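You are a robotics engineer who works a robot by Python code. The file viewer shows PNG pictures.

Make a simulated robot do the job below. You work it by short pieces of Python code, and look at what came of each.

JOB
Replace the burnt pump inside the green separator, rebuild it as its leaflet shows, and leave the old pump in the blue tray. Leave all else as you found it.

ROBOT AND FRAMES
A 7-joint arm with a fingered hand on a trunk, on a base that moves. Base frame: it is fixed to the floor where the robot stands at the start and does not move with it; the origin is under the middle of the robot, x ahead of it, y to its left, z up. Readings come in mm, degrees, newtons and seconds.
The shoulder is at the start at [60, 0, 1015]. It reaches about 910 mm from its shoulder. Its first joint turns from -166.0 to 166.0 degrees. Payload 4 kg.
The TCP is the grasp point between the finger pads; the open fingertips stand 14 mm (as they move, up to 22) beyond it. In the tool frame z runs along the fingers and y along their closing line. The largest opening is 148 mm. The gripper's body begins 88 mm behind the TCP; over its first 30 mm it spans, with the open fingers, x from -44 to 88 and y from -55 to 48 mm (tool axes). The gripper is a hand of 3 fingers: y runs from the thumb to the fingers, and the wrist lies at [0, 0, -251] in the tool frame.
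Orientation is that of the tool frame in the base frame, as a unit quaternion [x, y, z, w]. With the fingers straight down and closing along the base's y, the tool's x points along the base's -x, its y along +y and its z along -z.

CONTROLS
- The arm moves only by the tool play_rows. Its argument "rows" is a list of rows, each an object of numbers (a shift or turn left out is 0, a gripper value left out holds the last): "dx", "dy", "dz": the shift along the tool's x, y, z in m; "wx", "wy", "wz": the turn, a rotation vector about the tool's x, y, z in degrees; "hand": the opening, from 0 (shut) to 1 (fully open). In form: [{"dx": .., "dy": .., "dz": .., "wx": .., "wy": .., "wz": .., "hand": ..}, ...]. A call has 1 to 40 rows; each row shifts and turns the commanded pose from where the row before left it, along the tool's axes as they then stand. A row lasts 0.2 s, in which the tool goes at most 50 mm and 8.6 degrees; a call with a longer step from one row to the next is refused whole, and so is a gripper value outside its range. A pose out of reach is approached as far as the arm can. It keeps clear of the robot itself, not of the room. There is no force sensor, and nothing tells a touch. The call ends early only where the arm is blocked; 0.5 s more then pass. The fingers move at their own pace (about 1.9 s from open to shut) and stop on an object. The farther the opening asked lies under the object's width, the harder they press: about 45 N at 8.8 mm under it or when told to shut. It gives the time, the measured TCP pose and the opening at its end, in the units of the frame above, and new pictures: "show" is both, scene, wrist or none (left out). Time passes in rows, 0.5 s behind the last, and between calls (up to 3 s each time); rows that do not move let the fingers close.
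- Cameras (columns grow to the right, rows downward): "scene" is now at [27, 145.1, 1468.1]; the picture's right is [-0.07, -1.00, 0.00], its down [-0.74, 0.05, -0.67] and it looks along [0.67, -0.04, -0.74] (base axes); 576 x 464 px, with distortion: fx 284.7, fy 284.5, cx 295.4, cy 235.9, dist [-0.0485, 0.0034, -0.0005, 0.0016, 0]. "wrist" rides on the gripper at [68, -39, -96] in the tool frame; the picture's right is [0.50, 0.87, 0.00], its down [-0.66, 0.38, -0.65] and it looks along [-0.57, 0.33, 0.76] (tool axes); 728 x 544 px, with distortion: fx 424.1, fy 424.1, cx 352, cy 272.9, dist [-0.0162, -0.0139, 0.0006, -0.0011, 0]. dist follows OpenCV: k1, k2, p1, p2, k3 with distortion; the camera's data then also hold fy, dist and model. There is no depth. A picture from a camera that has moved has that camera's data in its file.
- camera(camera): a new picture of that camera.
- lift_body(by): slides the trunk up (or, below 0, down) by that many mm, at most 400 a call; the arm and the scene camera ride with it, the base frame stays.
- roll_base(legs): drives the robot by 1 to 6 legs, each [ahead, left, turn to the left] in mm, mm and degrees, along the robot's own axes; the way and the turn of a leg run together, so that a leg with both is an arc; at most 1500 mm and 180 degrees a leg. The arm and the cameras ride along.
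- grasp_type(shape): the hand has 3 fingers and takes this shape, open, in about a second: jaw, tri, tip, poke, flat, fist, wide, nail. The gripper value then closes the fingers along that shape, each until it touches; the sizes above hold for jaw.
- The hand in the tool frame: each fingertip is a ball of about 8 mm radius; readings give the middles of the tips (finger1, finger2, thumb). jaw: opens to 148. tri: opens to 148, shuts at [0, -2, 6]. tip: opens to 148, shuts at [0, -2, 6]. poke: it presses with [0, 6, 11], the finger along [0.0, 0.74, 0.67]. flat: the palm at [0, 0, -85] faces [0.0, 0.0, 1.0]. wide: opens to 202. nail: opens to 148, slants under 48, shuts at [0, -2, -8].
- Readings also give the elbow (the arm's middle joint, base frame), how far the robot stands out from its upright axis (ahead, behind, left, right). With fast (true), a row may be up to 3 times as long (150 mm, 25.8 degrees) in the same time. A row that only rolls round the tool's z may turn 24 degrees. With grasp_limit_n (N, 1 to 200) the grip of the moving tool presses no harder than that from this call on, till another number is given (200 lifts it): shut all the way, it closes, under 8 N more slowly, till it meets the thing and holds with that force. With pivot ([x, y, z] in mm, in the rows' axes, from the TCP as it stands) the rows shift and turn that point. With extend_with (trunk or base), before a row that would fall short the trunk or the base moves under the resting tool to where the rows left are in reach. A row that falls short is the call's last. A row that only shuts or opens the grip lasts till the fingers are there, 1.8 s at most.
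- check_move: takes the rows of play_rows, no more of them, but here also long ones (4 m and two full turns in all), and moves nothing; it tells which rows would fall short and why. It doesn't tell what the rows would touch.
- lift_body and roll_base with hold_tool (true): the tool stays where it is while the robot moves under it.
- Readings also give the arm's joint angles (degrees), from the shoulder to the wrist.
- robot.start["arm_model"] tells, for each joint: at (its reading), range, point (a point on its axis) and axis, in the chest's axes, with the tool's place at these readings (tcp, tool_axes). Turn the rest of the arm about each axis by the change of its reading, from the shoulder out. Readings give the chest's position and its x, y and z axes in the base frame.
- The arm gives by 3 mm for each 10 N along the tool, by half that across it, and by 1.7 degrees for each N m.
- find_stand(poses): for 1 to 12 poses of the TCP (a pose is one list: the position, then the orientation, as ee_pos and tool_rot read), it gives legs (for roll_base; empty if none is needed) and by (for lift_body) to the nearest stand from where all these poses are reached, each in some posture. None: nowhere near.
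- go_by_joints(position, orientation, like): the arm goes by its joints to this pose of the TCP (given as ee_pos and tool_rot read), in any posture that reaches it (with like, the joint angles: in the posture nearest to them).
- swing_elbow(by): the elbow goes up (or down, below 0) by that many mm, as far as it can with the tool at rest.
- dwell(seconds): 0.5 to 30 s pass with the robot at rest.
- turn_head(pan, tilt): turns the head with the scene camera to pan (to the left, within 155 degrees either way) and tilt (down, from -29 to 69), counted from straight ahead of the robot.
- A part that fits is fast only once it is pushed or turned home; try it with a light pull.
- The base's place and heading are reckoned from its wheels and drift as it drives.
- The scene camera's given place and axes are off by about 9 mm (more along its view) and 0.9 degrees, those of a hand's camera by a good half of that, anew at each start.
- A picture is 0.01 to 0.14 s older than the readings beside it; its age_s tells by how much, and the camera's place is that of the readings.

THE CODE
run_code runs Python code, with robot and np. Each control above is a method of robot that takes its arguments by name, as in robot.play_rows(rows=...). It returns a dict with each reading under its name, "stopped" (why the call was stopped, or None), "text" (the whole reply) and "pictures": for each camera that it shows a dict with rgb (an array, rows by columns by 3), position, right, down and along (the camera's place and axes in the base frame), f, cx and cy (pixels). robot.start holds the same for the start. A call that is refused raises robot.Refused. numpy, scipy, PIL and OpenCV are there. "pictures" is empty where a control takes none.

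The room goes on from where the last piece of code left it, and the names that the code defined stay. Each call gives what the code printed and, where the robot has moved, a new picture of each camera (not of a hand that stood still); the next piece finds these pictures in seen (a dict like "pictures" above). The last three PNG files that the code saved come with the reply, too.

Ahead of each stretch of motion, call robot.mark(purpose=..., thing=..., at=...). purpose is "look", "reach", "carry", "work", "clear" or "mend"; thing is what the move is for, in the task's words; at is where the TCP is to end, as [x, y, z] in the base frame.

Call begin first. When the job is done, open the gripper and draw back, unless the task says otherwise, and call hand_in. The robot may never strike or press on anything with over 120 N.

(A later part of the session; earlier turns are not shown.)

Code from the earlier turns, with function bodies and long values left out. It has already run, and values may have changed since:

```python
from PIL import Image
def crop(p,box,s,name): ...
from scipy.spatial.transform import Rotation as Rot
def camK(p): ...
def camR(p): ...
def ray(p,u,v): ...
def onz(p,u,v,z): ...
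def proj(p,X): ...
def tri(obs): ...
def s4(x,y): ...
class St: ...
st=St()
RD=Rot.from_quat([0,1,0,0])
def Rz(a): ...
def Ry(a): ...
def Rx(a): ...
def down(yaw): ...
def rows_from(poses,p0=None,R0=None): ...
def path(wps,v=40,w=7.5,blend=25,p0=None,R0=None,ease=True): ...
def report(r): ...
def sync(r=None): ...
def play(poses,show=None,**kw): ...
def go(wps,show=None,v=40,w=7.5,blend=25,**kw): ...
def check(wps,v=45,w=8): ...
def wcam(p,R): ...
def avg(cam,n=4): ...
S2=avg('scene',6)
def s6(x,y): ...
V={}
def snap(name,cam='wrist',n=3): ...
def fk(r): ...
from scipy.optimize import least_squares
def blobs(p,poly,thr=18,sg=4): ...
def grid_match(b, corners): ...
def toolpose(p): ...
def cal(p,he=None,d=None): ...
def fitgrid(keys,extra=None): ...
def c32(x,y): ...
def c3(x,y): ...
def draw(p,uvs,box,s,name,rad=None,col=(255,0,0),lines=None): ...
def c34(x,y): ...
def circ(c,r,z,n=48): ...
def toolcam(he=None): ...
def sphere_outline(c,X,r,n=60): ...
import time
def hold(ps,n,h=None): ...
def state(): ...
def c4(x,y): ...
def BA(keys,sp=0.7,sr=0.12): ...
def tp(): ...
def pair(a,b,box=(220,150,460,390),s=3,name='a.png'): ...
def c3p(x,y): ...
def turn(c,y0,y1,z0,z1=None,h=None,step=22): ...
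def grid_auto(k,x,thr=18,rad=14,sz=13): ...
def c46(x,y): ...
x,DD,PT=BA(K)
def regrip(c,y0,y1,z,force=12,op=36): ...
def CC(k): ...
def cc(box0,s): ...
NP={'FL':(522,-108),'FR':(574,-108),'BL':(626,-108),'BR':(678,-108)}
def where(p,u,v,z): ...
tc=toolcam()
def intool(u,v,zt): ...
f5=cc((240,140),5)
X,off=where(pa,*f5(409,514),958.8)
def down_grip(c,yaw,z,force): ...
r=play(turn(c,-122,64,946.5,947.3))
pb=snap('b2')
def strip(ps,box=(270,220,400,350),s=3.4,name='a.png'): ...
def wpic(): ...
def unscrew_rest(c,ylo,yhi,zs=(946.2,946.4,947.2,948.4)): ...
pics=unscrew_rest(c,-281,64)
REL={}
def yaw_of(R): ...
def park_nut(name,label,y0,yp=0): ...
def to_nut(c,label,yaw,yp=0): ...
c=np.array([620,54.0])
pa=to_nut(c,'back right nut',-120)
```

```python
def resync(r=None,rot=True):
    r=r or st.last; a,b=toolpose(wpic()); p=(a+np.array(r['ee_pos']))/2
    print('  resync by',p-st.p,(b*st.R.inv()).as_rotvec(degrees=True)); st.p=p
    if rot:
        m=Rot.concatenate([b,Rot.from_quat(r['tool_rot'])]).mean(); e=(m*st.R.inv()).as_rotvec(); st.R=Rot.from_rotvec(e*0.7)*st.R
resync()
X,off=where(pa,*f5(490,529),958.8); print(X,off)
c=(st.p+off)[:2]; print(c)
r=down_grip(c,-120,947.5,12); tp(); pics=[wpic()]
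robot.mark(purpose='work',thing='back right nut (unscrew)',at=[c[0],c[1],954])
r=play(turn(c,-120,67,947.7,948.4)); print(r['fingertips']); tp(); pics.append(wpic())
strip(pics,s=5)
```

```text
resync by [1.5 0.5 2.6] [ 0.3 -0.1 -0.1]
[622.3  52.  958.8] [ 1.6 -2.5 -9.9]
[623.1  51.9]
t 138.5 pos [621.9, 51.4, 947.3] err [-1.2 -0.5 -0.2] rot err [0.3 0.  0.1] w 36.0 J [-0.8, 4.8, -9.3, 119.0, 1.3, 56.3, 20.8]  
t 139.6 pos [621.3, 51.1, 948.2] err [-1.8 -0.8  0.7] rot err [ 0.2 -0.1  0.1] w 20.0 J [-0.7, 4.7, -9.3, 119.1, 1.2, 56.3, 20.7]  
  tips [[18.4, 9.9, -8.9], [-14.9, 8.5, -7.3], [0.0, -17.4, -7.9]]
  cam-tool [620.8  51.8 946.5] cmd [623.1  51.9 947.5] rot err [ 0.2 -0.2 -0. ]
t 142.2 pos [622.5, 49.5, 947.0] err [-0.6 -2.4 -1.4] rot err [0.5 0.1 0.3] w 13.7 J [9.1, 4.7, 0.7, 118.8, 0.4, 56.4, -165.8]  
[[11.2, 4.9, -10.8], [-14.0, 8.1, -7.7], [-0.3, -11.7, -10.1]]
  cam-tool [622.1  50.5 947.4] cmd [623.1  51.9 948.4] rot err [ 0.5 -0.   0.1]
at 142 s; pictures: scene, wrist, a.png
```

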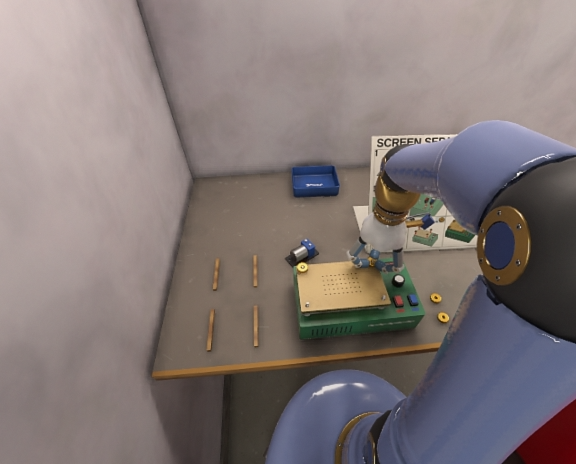

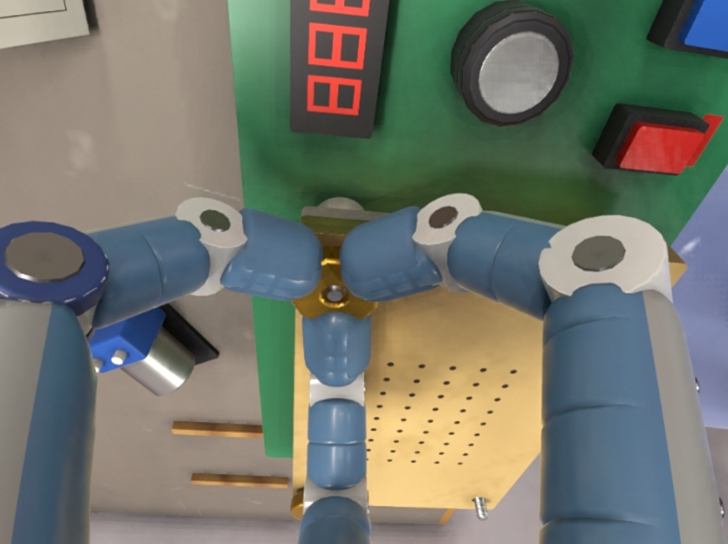

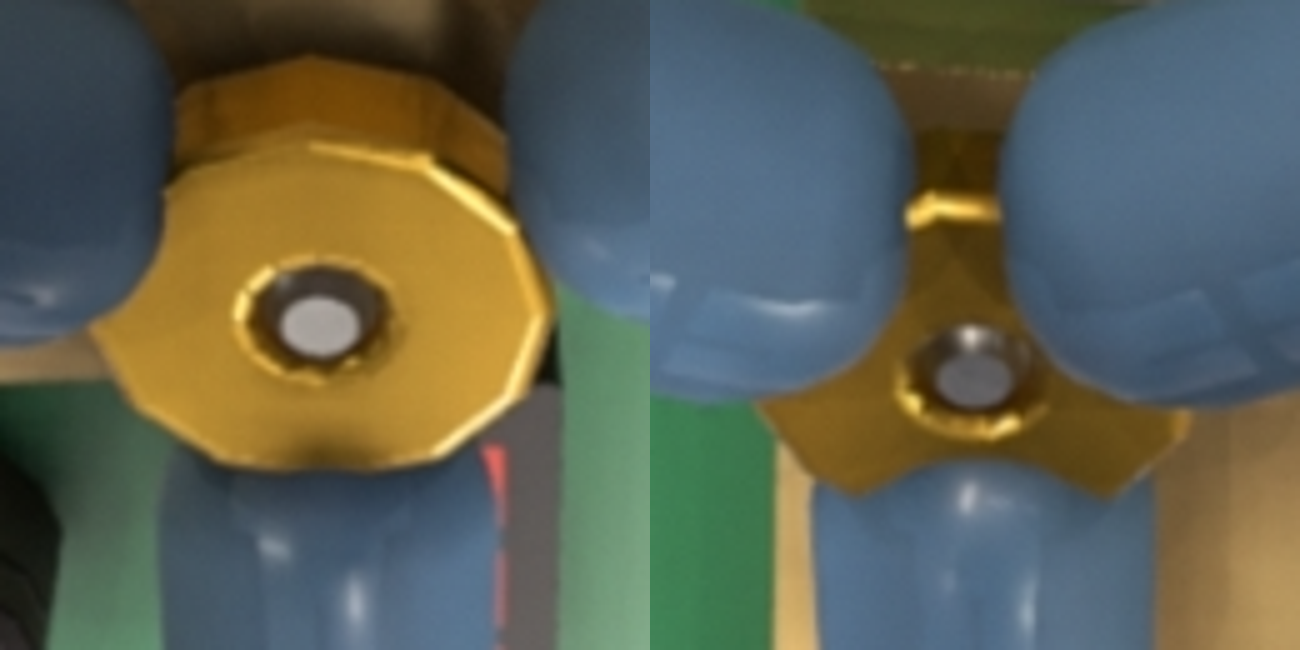

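```python
fs=cc((270,220),5)
w1=where(pics[0],*fs(321,327),958.8); w2=where(pics[1],*fs(973-650,376),958.8); print(w1,w2)
c=c+(w1[1][:2]+w2[1][:2])/2+np.array([-0.3,0.0]); print(c)
pics=unscrew_rest(c,-277,67,zs=(947.6,947.8,948.5,949.6)); tp(); strip(pics)
```

```text
(array([621.9,  53.1, 958.8]), array([ 1.1,  1.3, 12.3])) (array([620.5,  53.4, 958.8]), array([-1.5,  2.8, 11.4]))
[622.6  54. ]
t 147.6 pos [622.0, 55.5, 948.2] err [-0.6  1.5  0.6] rot err [ 0.1 -0.3  0. ] w 36.1 J [-45.6, 7.9, -56.9, 119.1, 8.3, 56.6, 171.3]  
t 149.3 pos [624.8, 56.7, 949.0] err [2.2 2.7 1.4] rot err [-0.1 -0.4  0.3] w 16.8 J [-45.8, 8.0, -56.7, 118.8, 7.9, 56.7, 171.9]  
  tips [[23.0, 12.8, -8.1], [-10.8, 6.0, -7.6], [0.1, -12.5, -8.0]]
t 153.2 pos [625.0, 55.2, 947.3] err [ 2.4  1.2 -1.7] rot err [ 0.   0.2 -0. ] w 12.9 J [-12.8, 5.2, -21.1, 118.6, 2.1, 56.5, -166.4]  
t 158.5 pos [621.9, 52.4, 947.6] err [-0.7 -1.6 -0.2] rot err [-0.1  0.1 -0.2] w 37.1 J [-43.4, 7.7, -54.5, 119.0, 7.5, 56.7, 172.2]  
t 160.0 pos [622.9, 53.6, 948.4] err [ 0.3 -0.4  0.6] rot err [-0.1 -0.1 -0.1] w 18.8 J [-43.3, 7.7, -54.5, 118.9, 7.5, 56.9, 172.0]  
  tips [[21.0, 11.3, -8.0], [-13.9, 9.3, -7.5], [0.3, -14.0, -7.6]]
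t 164.0 pos [622.1, 56.3, 948.9] err [-0.5  2.3 -0.3] rot err [-0.2  0.   0.2] w 16.4 J [-11.9, 4.9, -20.1, 118.9, 1.8, 56.5, -166.4]  
t 169.1 pos [623.1, 53.3, 948.7] err [ 0.5 -0.7  0.2] rot err [ 0.1 -0.1 -0.2] w 36.5 J [-40.9, 7.2, -51.7, 119.0, 6.8, 56.7, 173.1]  
t 170.4 pos [622.8, 53.3, 948.3] err [ 0.2 -0.7 -0.2] rot err [-0.1  0.1  0. ] w 20.5 J [-40.8, 7.2, -51.6, 119.0, 6.7, 56.7, 172.9]  
  tips [[14.4, 8.3, -9.4], [-13.6, 8.0, -9.3], [0.7, -17.8, -9.1]]
t 174.3 pos [621.2, 53.9, 948.7] err [-1.4 -0.1 -1.2] rot err [0.  0.  0.3] w 19.4 J [-10.7, 4.9, -19.2, 118.9, 1.9, 56.6, -166.7]  
t 179.1 pos [621.0, 53.5, 948.4] err [-1.6 -0.5 -1.2] rot err [-0.  -0.2 -0.2] w 35.7 J [-41.2, 7.1, -51.9, 119.1, 6.7, 56.5, 173.0]  
t 180.6 pos [621.7, 54.4, 947.4] err [-0.9  0.4 -2.2] rot err [-0.  -0.2  0.2] w 20.9 J [-41.1, 7.1, -51.7, 119.2, 6.7, 56.4, 172.8]  
  tips [[16.0, 8.4, -8.4], [-15.7, 8.6, -8.4], [0.2, -17.3, -8.6]]
t 184.6 pos [623.2, 52.9, 954.3] err [ 0.6 -1.1 -0.1] rot err [-0.  -0.2  0.2] w 18.7 J [-11.4, 4.4, -19.9, 118.5, 2.0, 57.2, -166.5]  
  cam-tool [621.6  54.1 955.1] cmd [622.6  54.  954.4] rot err [ 0.  -0.1  0.1]
at 185 s; pictures: scene, wrist, a.png
```

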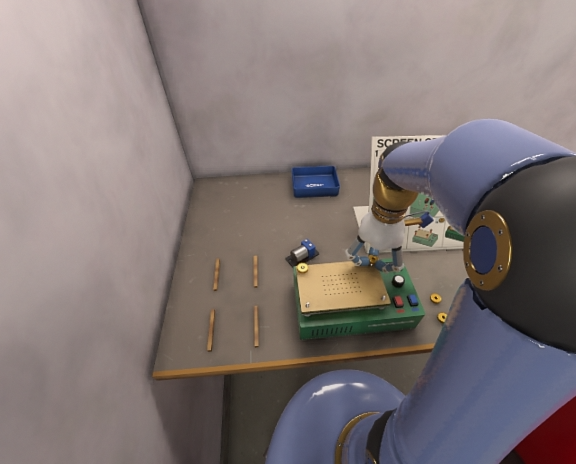

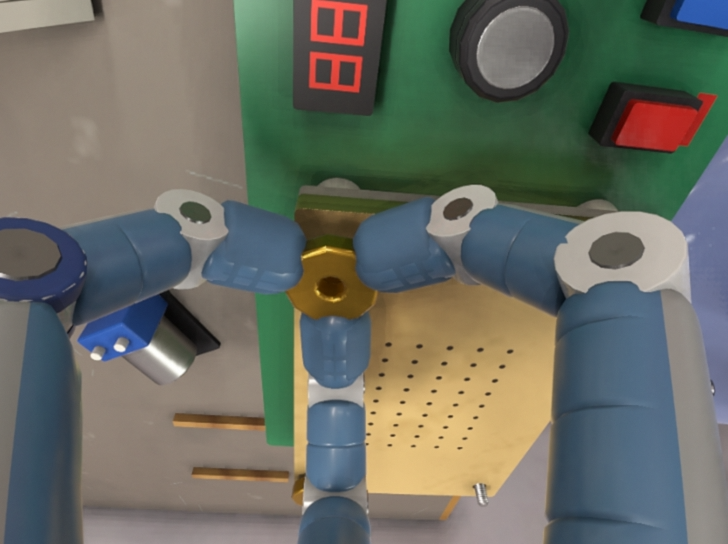

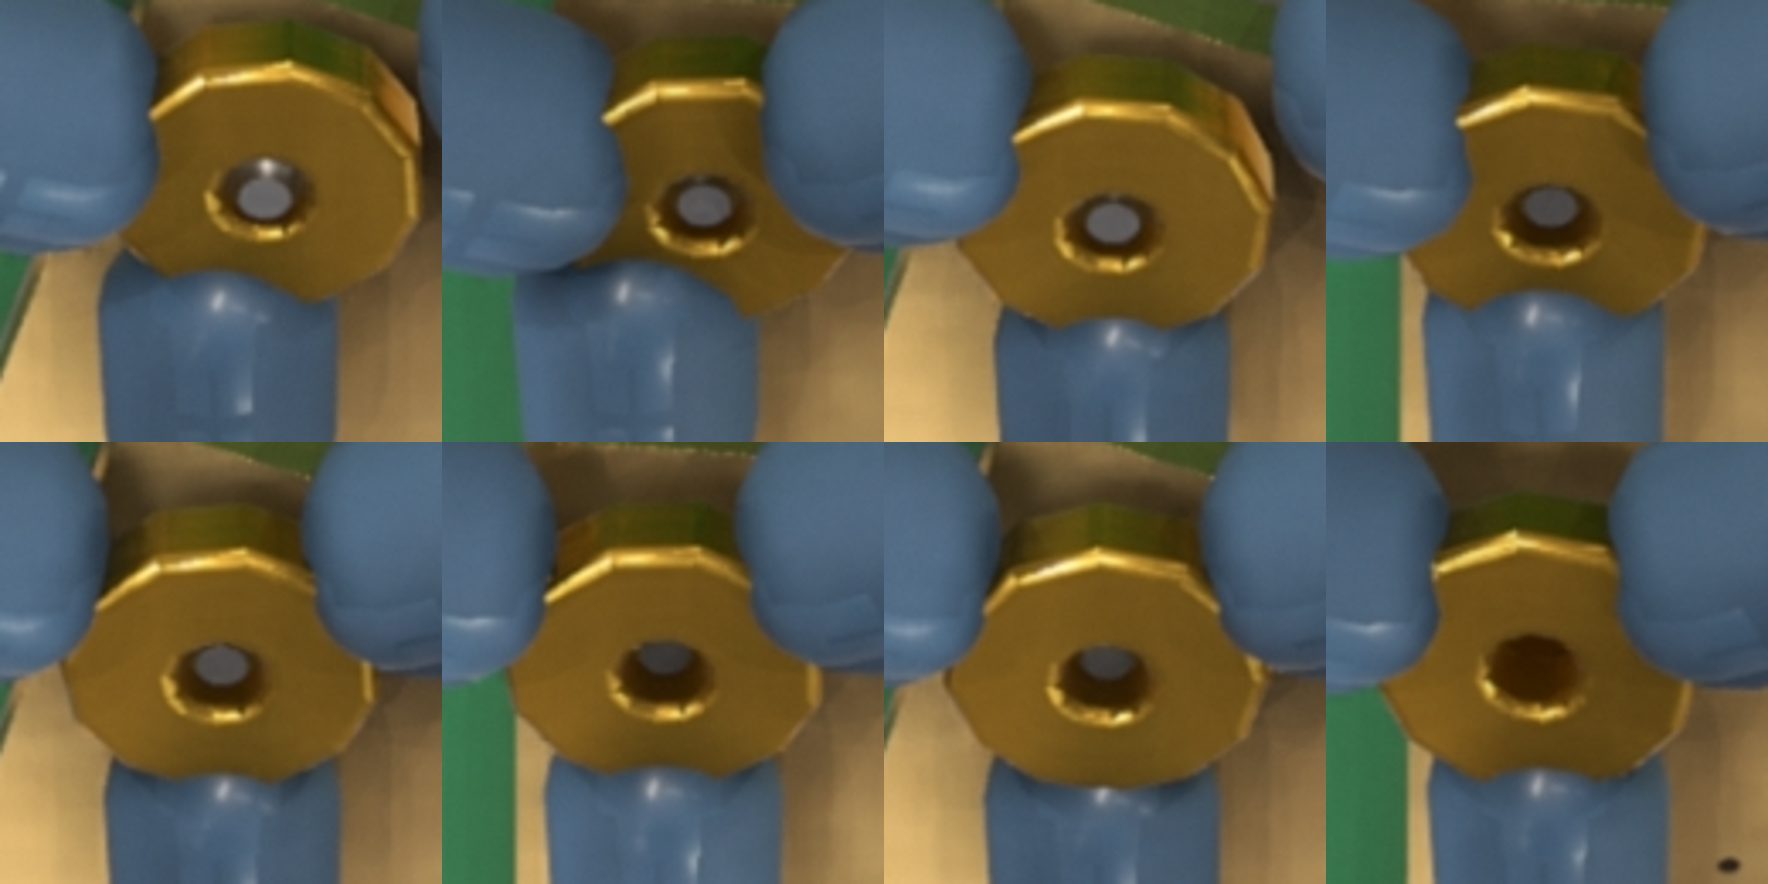

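```python
NP['BR'],NP['BL']=(626,-108),(678,-108)
def park_nut(name,label,y0,yp=0):
    q=NP[name]; robot.mark(purpose='carry',thing=label,at=[q[0],q[1],848]); p=st.p.copy()
    go([([p[0],p[1],985],down(y0-4),None,15),([q[0],q[1]+10,985],down(yp+4),None,45),([q[0],q[1],872],down(yp),None,38),([q[0],q[1],848.3],down(yp),None,8)],w=8.2,blend=30)
    robot.mark(purpose='clear',thing=label,at=[q[0],q[1],880])
    play(hold([],1,37/148)); REL[name]=snap('rel'+name); tp()
park_nut('BR','back right nut',67)
c=np.array([615,207.5]); pa=to_nut(c,'back left nut',-95); resync()
draw(pa,[],(240,140,440,340),5,'a.png'); crop(REL['BR'],(120,150,460,390),3,'b.png')
```

```text
t 188.8 pos [624.7, -106.5, 848.4] err [-1.3  1.5  0.1] rot err [-0.3 -0.3  0.5] w 17.8 J [5.9, 25.1, -29.4, 115.1, 17.4, 43.6, -135.9]  
t 190.5 pos [624.5, -107.2, 851.0] err [-1.5  0.8  2.7] rot err [-0.3 -0.3  0.5] w 40.3 J [5.9, 25.0, -29.4, 115.0, 17.3, 43.7, -135.8]  
  cam-tool [ 625.7 -107.   849.8] cmd [ 626.  -108.   848.3] rot err [-0.3 -0.3  0.4]
t 194.0 pos [613.8, 207.7, 964.5] err [-1.2  0.2 -1.5] rot err [-0.2  0.1  0.2] w 34.9 J [-32.3, 4.4, -15.4, 116.4, 1.2, 59.4, 21.1]  
  cam-tool [612.8 207.9 964.7] cmd [615.  207.5 966. ] rot err [-0.2 -0.1  0.2]
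  resync by [-1.7  0.3 -1.4] [-0.2 -0.1  0.2]
at 194 s; pictures: scene, wrist, a.png, b.png
```

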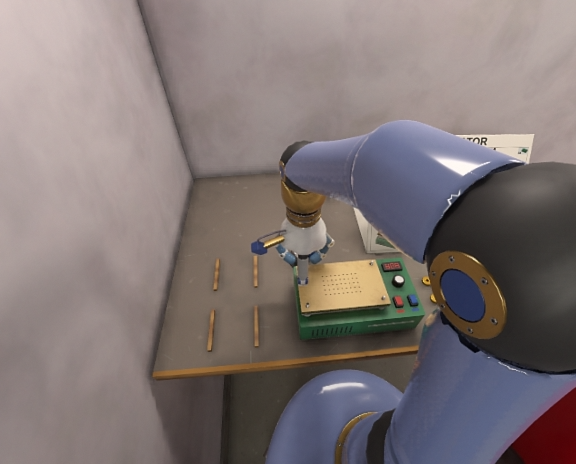

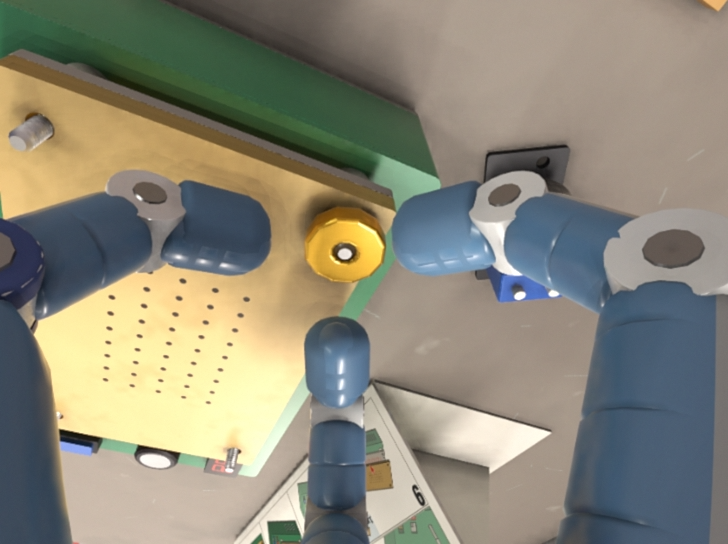

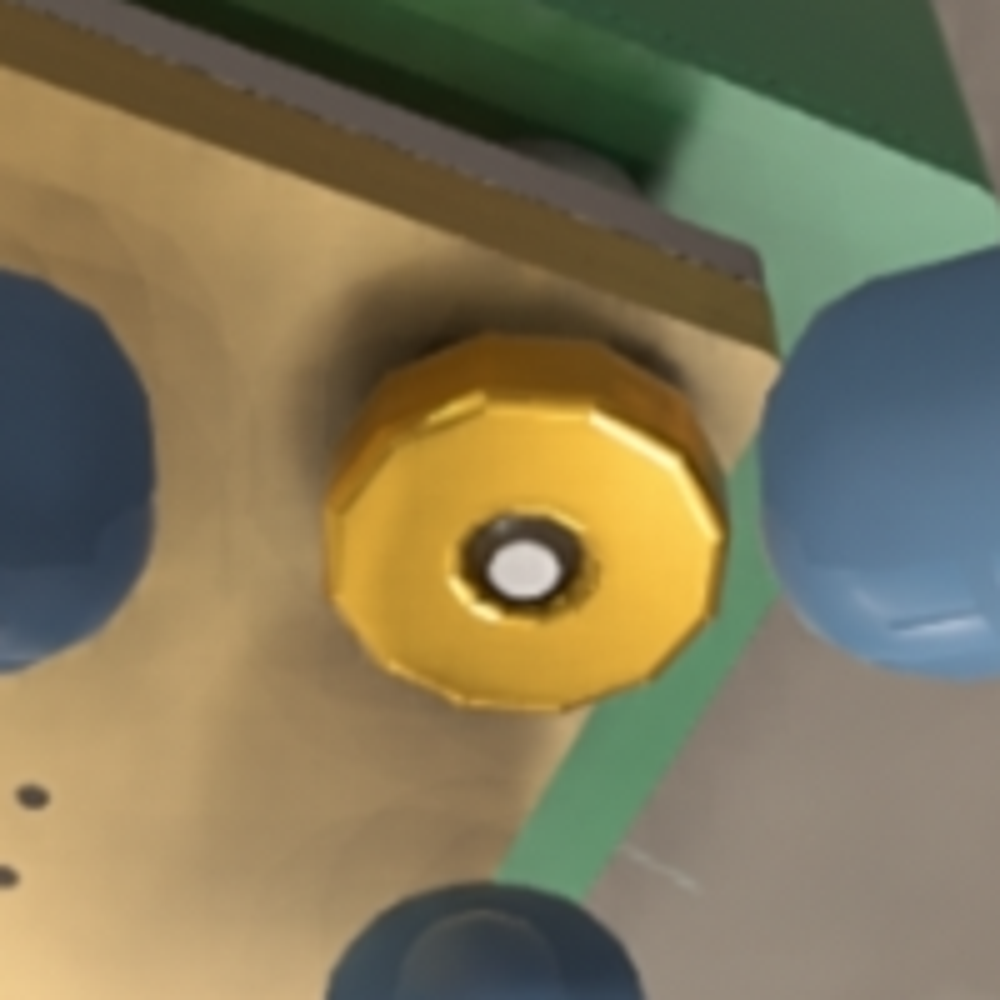

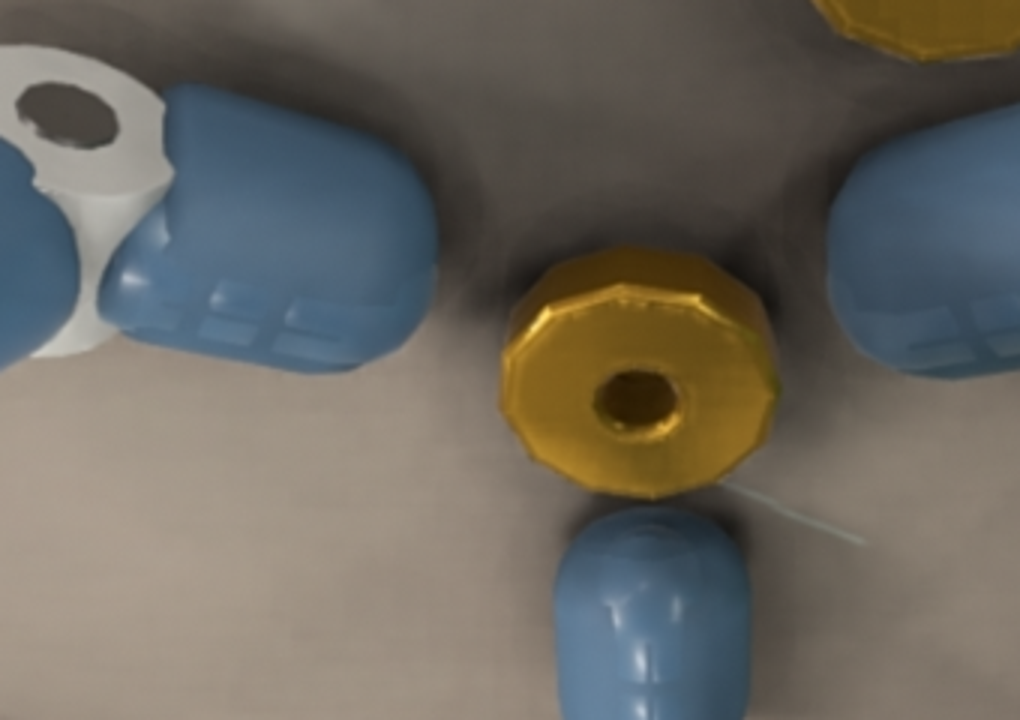

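```python
X,off=where(pa,*f5(524,570),958.8); print(X,off)
c=(st.p+off)[:2]; print(c)
r=down_grip(c,-95,948.9,12); tp(); pics=[wpic()]
robot.mark(purpose='work',thing='back left nut (unscrew)',at=[c[0],c[1],955])
r=play(turn(c,-95,91,948.7,949.3)); print(r['fingertips']); tp(); pics.append(wpic())
strip(pics,s=5)
```

```text
[617.3 207.1 958.8] [ 4.5 -0.8 -5.9]
[617.8 207. ]
t 195.3 pos [619.4, 206.4, 949.5] err [ 1.6 -0.6  0.6] rot err [ 0.1 -0.1 -0.1] w 34.9 J [-31.6, 6.4, -15.6, 117.1, 2.2, 56.8, 20.0]  
t 197.4 pos [619.6, 206.3, 949.1] err [ 1.8 -0.7  0.2] rot err [ 0.1  0.1 -0.1] w 20.8 J [-31.6, 6.5, -15.6, 117.1, 2.2, 56.7, 20.0]  
  tips [[15.6, 7.7, -8.9], [-13.7, 8.1, -8.4], [-0.1, -19.8, -9.5]]
  cam-tool [618.6 207.2 947.9] cmd [617.8 207.  948.9] rot err [ 0.2  0.1 -0.1]
t 199.8 pos [617.2, 206.8, 950.3] err [-0.6 -0.2  1. ] rot err [-0.  -0.   0.3] w 20.4 J [-24.3, 6.0, -7.6, 117.3, 0.9, 56.8, -164.9]  
[[13.8, 10.0, -8.1], [-13.6, 8.8, -7.8], [0.1, -17.9, -9.0]]
  cam-tool [617.2 208.2 950.1] cmd [617.8 207.  949.3] rot err [-0.1  0.   0.2]
at 200 s; pictures: scene, wrist, a.png
```

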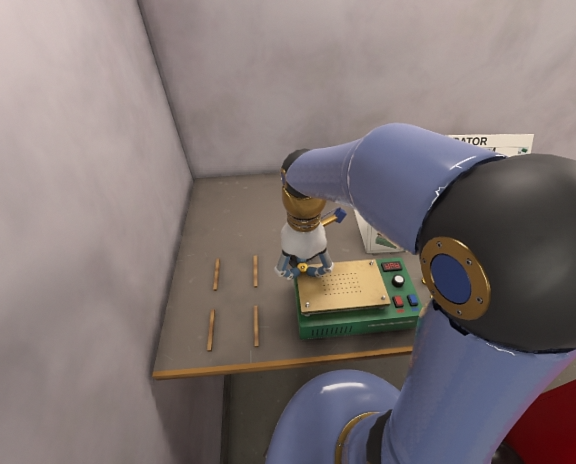

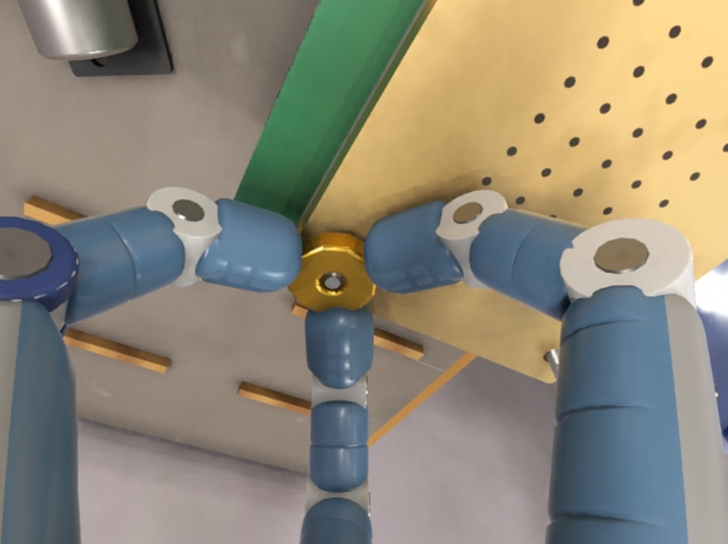

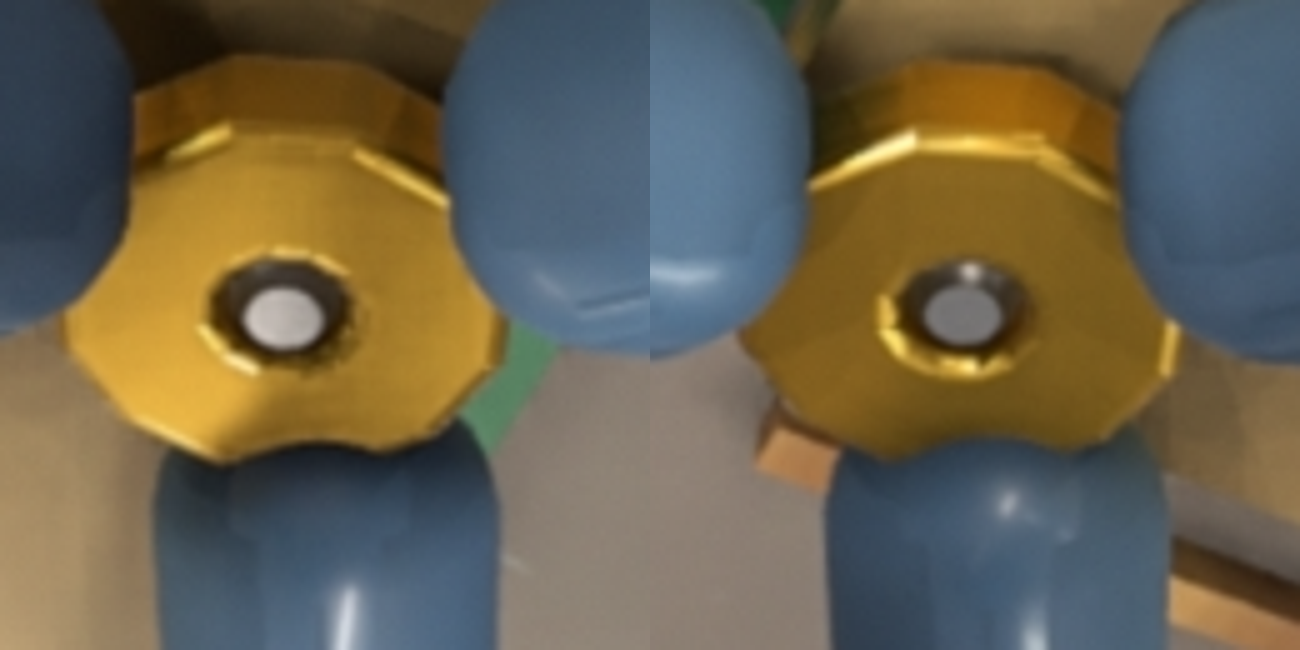

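```python
w1=where(pics[0],*fs(283,319),958.8); w2=where(pics[1],*fs(962-650,316),958.8); print(w1,w2)
c=np.array([616.9,207.2])
pics=unscrew_rest(c,-249,93,zs=(948.6,948.7,949.0,949.7)); tp(); strip(pics)
```

```text
(array([617.6, 207.3, 958.8]), array([-1. ,  0.1, 10.9])) (array([616.1, 208.9, 958.8]), array([-1.1,  0.7,  8.7]))
t 204.7 pos [617.6, 206.9, 949.4] err [ 0.7 -0.3  0.8] rot err [ 0.1 -0.2 -0.1] w 35.3 J [-45.5, 6.6, -30.4, 117.5, 4.1, 56.5, 172.3]  
t 206.1 pos [617.3, 207.1, 949.0] err [ 0.4 -0.1  0.4] rot err [ 0.1 -0.3  0.2] w 20.8 J [-45.5, 6.6, -30.3, 117.6, 4.1, 56.5, 172.1]  
  tips [[14.7, 8.5, -9.1], [-15.6, 7.6, -8.9], [-0.1, -16.7, -8.9]]
t 209.9 pos [616.4, 206.7, 949.9] err [-0.5 -0.5 -0.1] rot err [-0.1 -0.1 -0.1] w 20.0 J [-18.3, 5.8, -1.2, 117.3, 0.0, 56.8, -165.8]  
t 215.1 pos [616.2, 206.3, 949.7] err [-0.7 -0.9  1. ] rot err [ 0.  -0.2 -0.1] w 35.4 J [-41.9, 6.5, -26.4, 117.4, 3.5, 56.8, 172.8]  
t 216.4 pos [617.1, 205.7, 948.3] err [ 0.2 -1.5 -0.4] rot err [ 0.   0.  -0.1] w 20.5 J [-41.9, 6.5, -26.4, 117.5, 3.5, 56.6, 172.7]  
  tips [[14.9, 8.7, -9.1], [-15.1, 9.4, -9.0], [0.0, -18.1, -8.6]]
t 220.3 pos [615.0, 208.0, 950.0] err [-1.9  0.8 -0.1] rot err [0.1 0.1 0.2] w 19.0 J [-21.9, 5.8, -5.1, 117.5, 0.6, 56.8, -166.5]  
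t 225.1 pos [617.8, 207.5, 951.0] err [0.9 0.3 2. ] rot err [-0.1 -0.1 -0.1] w 36.0 J [-44.6, 6.5, -29.3, 117.3, 3.8, 56.9, 172.6]  
t 226.5 pos [617.4, 206.8, 950.1] err [ 0.5 -0.4  1.1] rot err [0. 0. 0.] w 20.0 J [-44.6, 6.6, -29.2, 117.4, 3.8, 56.8, 172.4]  
  tips [[15.0, 7.7, -8.5], [-15.0, 7.8, -7.9], [0.9, -18.2, -9.0]]
t 230.4 pos [617.1, 207.2, 950.0] err [ 0.2  0.  -0.4] rot err [ 0.  -0.2 -0.1] w 19.8 J [-17.9, 5.7, -0.7, 117.4, -0.1, 56.9, -165.7]  
t 235.9 pos [617.1, 207.4, 949.6] err [ 0.2  0.2 -0.1] rot err [ 0.3 -0.   0.2] w 35.6 J [-42.3, 6.6, -26.9, 117.1, 3.8, 57.1, 172.4]  
t 237.2 pos [616.7, 207.0, 949.2] err [-0.2 -0.2 -0.5] rot err [0.2 0.1 0.2] w 20.1 J [-42.3, 6.6, -26.9, 117.2, 3.8, 57.0, 172.4]  
  tips [[14.9, 9.6, -8.3], [-15.0, 8.8, -8.2], [0.2, -16.5, -8.8]]
t 241.1 pos [615.7, 208.1, 956.2] err [-1.2  0.9  1.7] rot err [-0.   0.2  0.2] w 19.4 J [-16.8, 5.4, 0.5, 116.8, -0.1, 57.9, -165.8]  
  cam-tool [616.8 207.9 955. ] cmd [616.9 207.2 954.5] rot err [-0.1  0.   0.2]
at 241 s; pictures: scene, wrist, a.png
```

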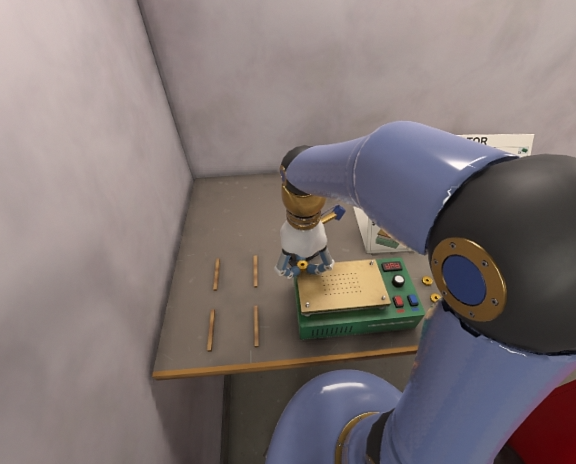

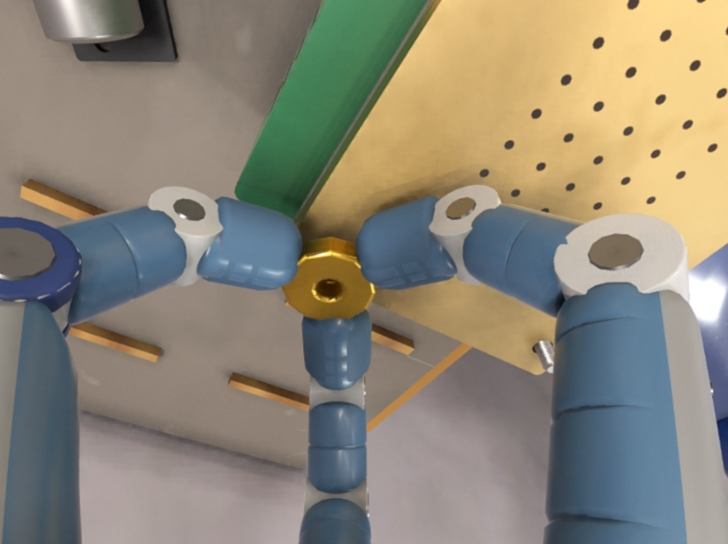

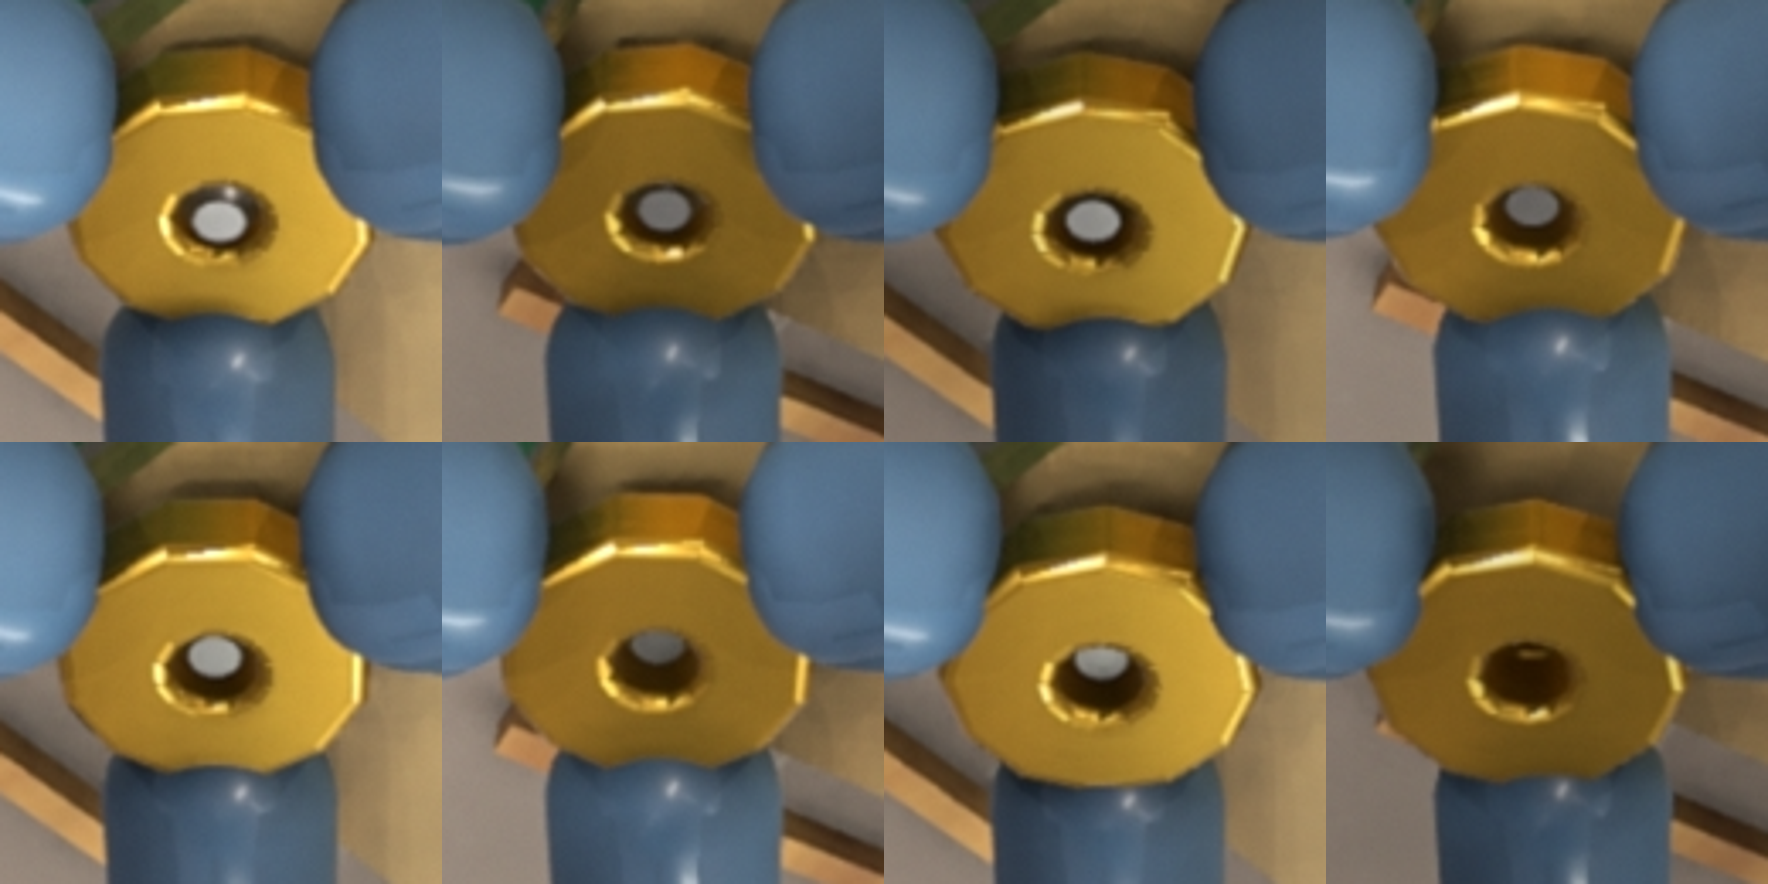

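```python
print('leaflet corners',onz(CC('h1'),375,250,851),onz(CC('h1'),48,342,851),tri([(CC('h1'),375,250),(CC('h2'),437,333),(CC('h3'),437,387)]))
print('tray',tri([(CC('h1'),457,379),(S2,*s6(896,215))]), [onz(CC('h1'),u,v,890) for u,v in((457,380),(580,379),(473,445),(582,426))])
Sn=avg('scene',4)
# correct the head camera by the known posts and rod ends
for k,(u,v) in {'r1a':s6(167,652),'r1b':s6(149,840),'r2a':s6(392,631),'r2b':s6(394,821),'r3a':s6(138,956),'r3b':s6(114,1201),'r4a':s6(396,934),'r4b':s6(399,1177),'edgeR':(520,331)}.items(): print(k,onz(S2,u,v,859))
for k,q in {'FR':(1170,881),'FL':(712,924),'BL':(680,705),'BR':(1097,668)}.items(): print(k,onz(S2,*s6(*q),959))
```

```text
leaflet corners [731.8  25.5 851. ] [ 731.2 -403.5  851. ] (array([726.2,  27.4, 859.8]), [0.8, 0.8, 1.6])
tray (array([967.9,  58.8, 874. ]), [13.1, 13.1]) [array([925.2,  66.3, 890. ]), array([975.5, 208.2, 890. ]), array([1093.6,   59. ,  890. ]), array([1094.1,  210.9,  890. ])]
r1a [716.7 424.2 859. ]
r1b [618.9 420.6 859. ]
r2a [722.2 323.2 859. ]
r2b [621.8 319.7 859. ]
r3a [566.1 418.7 859. ]
r3b [469.6 415.8 859. ]
r4a [569.7 317.6 859. ]
r4b [472.6 314.3 859. ]
edgeR [ 460.3 -279.6  859. ]
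FR [517.6  45.4 959. ]
FL [512.4 201.3 959. ]
BL [601.6 204.5 959. ]
BR [607.9  48.3 959. ]
at 241 s; pictures: none, as the robot has not moved
```

```python
NP['BL']=(548,-156)
def park_nut(name,label,y0,yp=0):
    q=NP[name]; robot.mark(purpose='carry',thing=label,at=[q[0],q[1],849]); p=st.p.copy()
    go([([p[0],p[1],985],down(y0-4),None,15),([q[0],q[1]+10,985],down(yp+4),None,45),([q[0],q[1],872],down(yp),None,38),([q[0],q[1],849.3],down(yp),None,8)],w=8.2,blend=30)
    robot.mark(purpose='clear',thing=label,at=[q[0],q[1],880])
    play(hold([],1,37/148)); REL[name]=snap('rel'+name); tp()
park_nut('BL','back left nut',93)
robot.mark(purpose='reach',thing='top plate',at=[576,105,953])
q=st.p.copy()
go([([q[0],q[1],950],down(0),None,35),([q[0]+3,q[1]+40,1010],down(0),None,40),([576,104,1015],down(2.3),None,45)],blend=35)
r=robot.grasp_type(shape='jaw'); report(r); print(r['fingertips']); resync(); pa=snap('pl0')
crop(REL['BL'],(120,150,460,390),3,'b.png')
```

```text
t 245.4 pos [546.7, -155.8, 849.1] err [-1.3  0.2 -0.2] rot err [ 0.  -0.2  0. ] w 19.3 J [20.2, 20.0, -26.2, 121.8, 13.6, 40.9, -145.3]  
t 246.9 pos [546.8, -157.0, 850.4] err [-1.2 -1.   1.1] rot err [ 0.  -0.3  0. ] w 40.2 J [20.2, 19.9, -26.3, 121.8, 13.5, 40.9, -145.3]  
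  cam-tool [ 547.4 -156.7  849.8] cmd [ 548.  -156.   849.3] rot err [-0.  -0.2 -0. ]
t 249.5 pos [576.5, 102.2, 1011.3] err [ 0.5 -1.8 -3.7] rot err [-0.3 -0.  -0.2] w 35.4 J [-4.6, -7.6, -3.7, 120.1, -0.8, 67.5, -90.8]  
t 250.4 pos [576.6, 101.7, 1011.3] err [ 0.6 -2.3 -3.7] rot err [ 0.  -0.1 -0.1] w 143.1 J [-4.5, -7.6, -3.9, 120.1, -0.6, 67.4, -91.1]  
[[70.5, 40.5, 6.8], [-70.1, 39.9, 7.1], [0.5, -80.6, 6.0]]
  resync by [ 0.7 -1.9 -3.6] [-0.   0.1 -0.2]
at 250 s; pictures: scene, wrist, b.png
```

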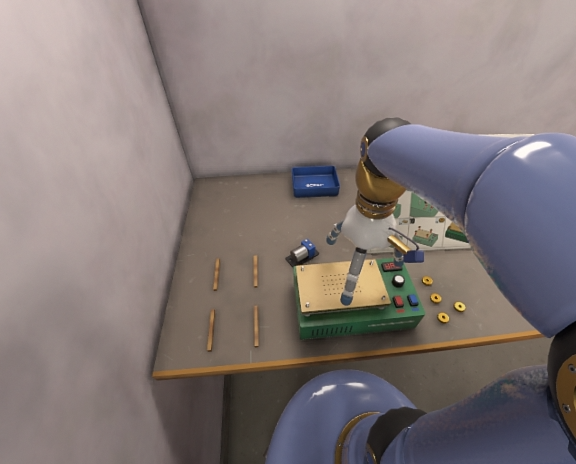

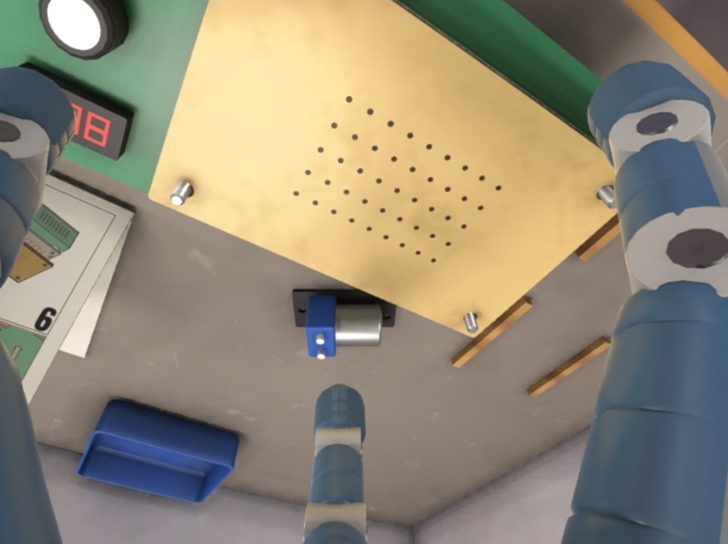

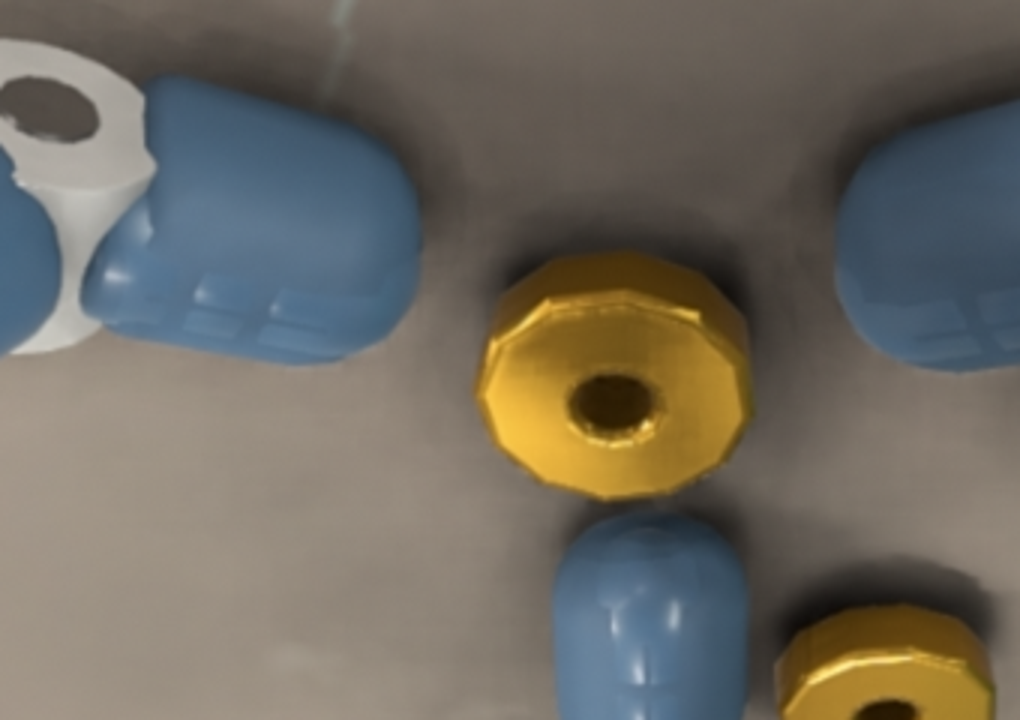

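```python
st.p=np.array([576.2,103.5,1014.0])
def platefit(k,x0=None,zfix=None,sz=13,rad=14):
    """pose of the hole grid (centre, yaw, tilts) in the base frame as the picture's camera pose gives it"""
    x0=x if x0 is None else x0
    g=grid_auto(k,x0,sz=sz,rad=rad); ij=np.array(list(g.keys())); uv=np.array(list(g.values())); c=cal(V[k]); Lp=np.c_[(ij[:,0]-2)*x[10],(ij[:,1]-4)*x[11],0*ij[:,0]]
    def res(z): return np.r_[((proj(c,z[:3]+(Rot.from_euler('xyz',[z[4],z[5],z[3]],degrees=True)).apply(Lp))-uv)/0.12).ravel(),z[4:]/0.5]
    s=least_squares(res,np.r_[x0[6:10],0,0])
    with np.printoptions(precision=2): print('grid',s.x,'rms',np.sqrt(np.mean(s.fun**2)).round(2))
    return s.x
g=platefit('pl0'); Cp=cal(pa)
crop(pa,(130,160,230,240),8,'a.png'); crop(pa,(430,280,530,360),8,'b.png'); crop(V['hov'],(0,30,440,230),3.5,'c.png')
# finger shape, open jaw (h1 picture): hubs of finger1 on the plane 10 mm off its middle
e=np.array([71.6,41.5,0]);e/=np.linalg.norm(e); nrm=np.array([e[1],-e[0],0])
for nm,uv in(('DIP',(667,121)),('PIP',(702,248))):
    o,d=ray(tc,*uv); X=o+d*(10-o@nrm)/(d@nrm); print(nm,round(X@e,1),round(X[2],1))
```

```text
pl0 off [6.2 1.1] 44
grid [575.03 130.99 947.83   2.65   0.05   0.08] rms 0.25
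DIP 77.9 -18.6
PIP 66.2 -49.1
at 250 s; pictures: a.png, b.png, c.png
```

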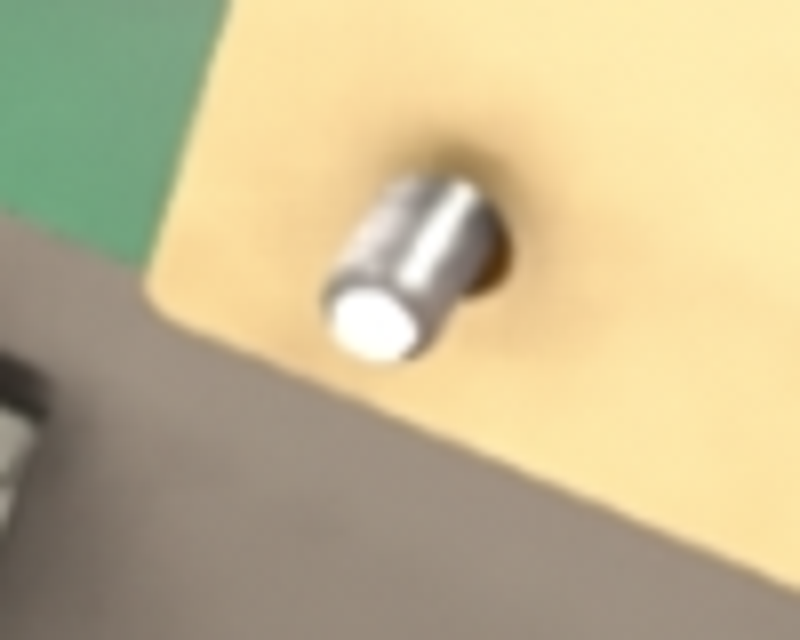

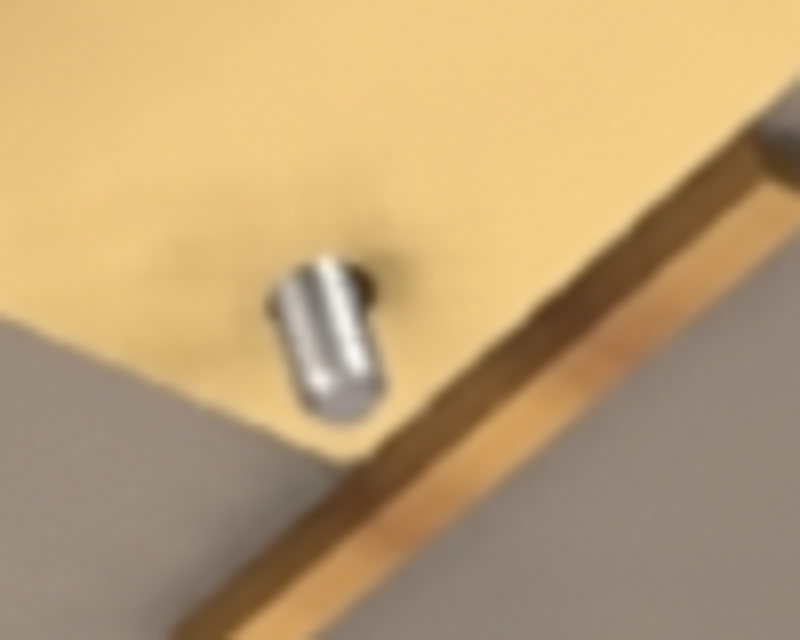

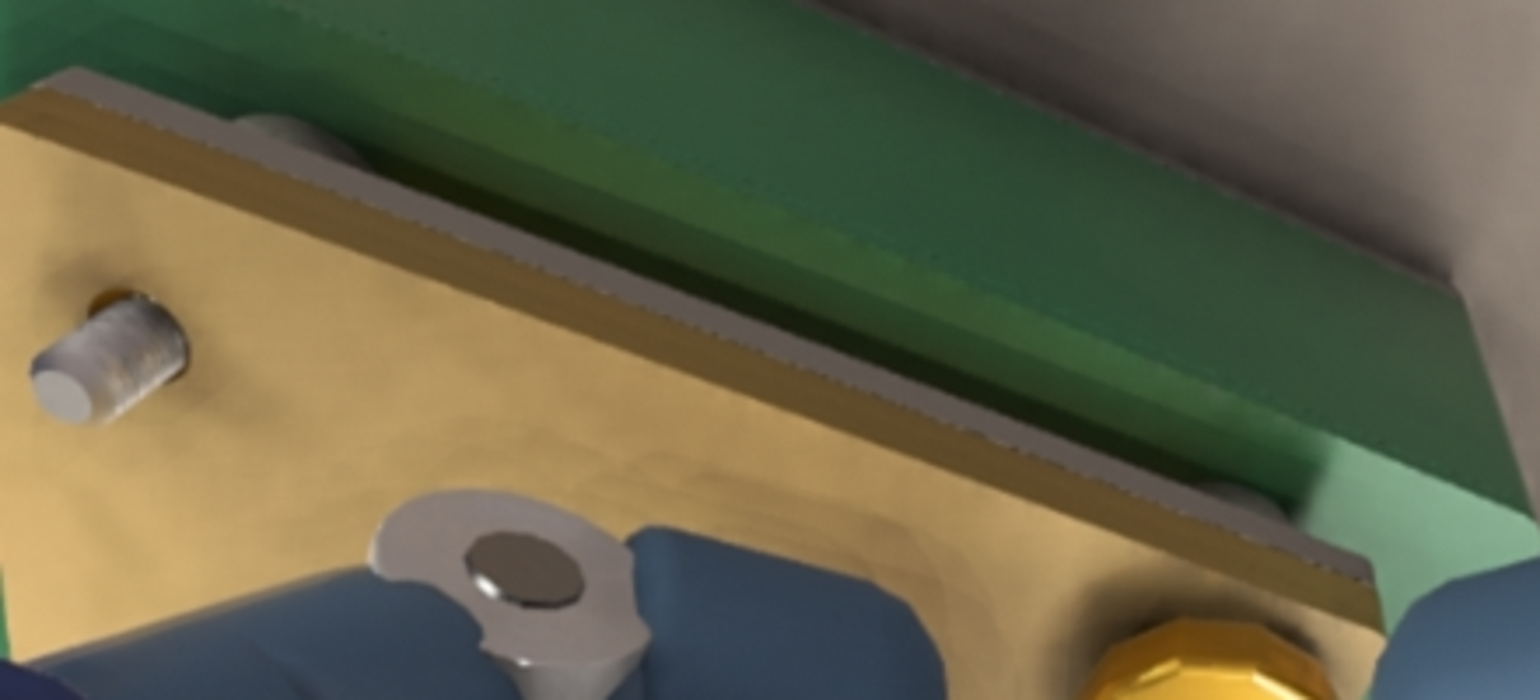

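```python
fa=cc((130,160),8); fb=cc((430,280),8); fc=cc((0,30),3.5); z0=g[2]
def loc(X,g=g): return Rz(-g[3]).apply(np.array(X)-g[:3])
print('BR tip',loc(onz(Cp,*fa(373,323),z0+10.2)),'BL tip',loc(onz(Cp,*fb(346,398),z0+10.2)))
for nm,q in {'back edge a':fa(400,412),'back edge b':fb(150,381),'right edge':fa(190,130),'right edge2':(207,5),'left edge':fb(600,250),'front':(400,4),'front2':(580,129),'house back':fa(60,232),'house front':(480,7)}.items(): print(nm,loc(onz(Cp,*q,z0 if 'house' not in nm else z0-25.3)))
Ch=cal(V['hov']); gh=platefit('hov')
T0=onz(Ch,*fc(700,375),gh[2]); print('left edge',loc(T0,gh))
nv=Rz(gh[3]).apply([0,1,0])
for nm,q in(('gold bottom',fc(700,325)),('heater bottom',fc(700,292))):
    o,d=ray(Ch,*q); X=o+d*((T0-o)@nv)/(d@nv); print(nm,loc(X,gh))
print('FL tip',loc(onz(Ch,*fc(60,397),gh[2]+10.2),gh),'BL',loc(onz(Ch,*f5(524,570),gh[2]+10.2),gh),'BR',loc(onz(Ch,229.5,470,gh[2]+10.2),gh))
print('house left',loc(onz(Ch,*fc(1400,462),gh[2]-25.3),gh))
```

```text
BR tip [ 43.  -77.5  10.2] BL tip [43.1 75.5 10.2]
back edge a [ 55.4 -75.9   0. ]
back edge b [56.1 72.   0. ]
right edge [ 44.  -89.9   0. ]
right edge2 [-25.5 -89.8   0. ]
left edge [31.1 90.   0. ]
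front [-56.4 -36.6   0. ]
front2 [-57.3  45.9   0. ]
house back [ 72.7 -99.7 -25.3]
house front [-69.1  -6.4 -25.3]
hov off [ 3.4 -0.7] 42
grid [576.73 128.98 948.68   2.54  -0.13  -0.09] rms 0.34
left edge [-3.8 90.4  0. ]
gold bottom [-5.9 90.4 -7.9]
heater bottom [ -7.5  90.4 -13.5]
FL tip [-43.7  76.8  10.2] BL [43.9 76.3 10.2] BR [ 43.8 -77.9  10.2]
house left [ 56.4  94.8 -25.3]
at 250 s; pictures: none, as the robot has not moved
```

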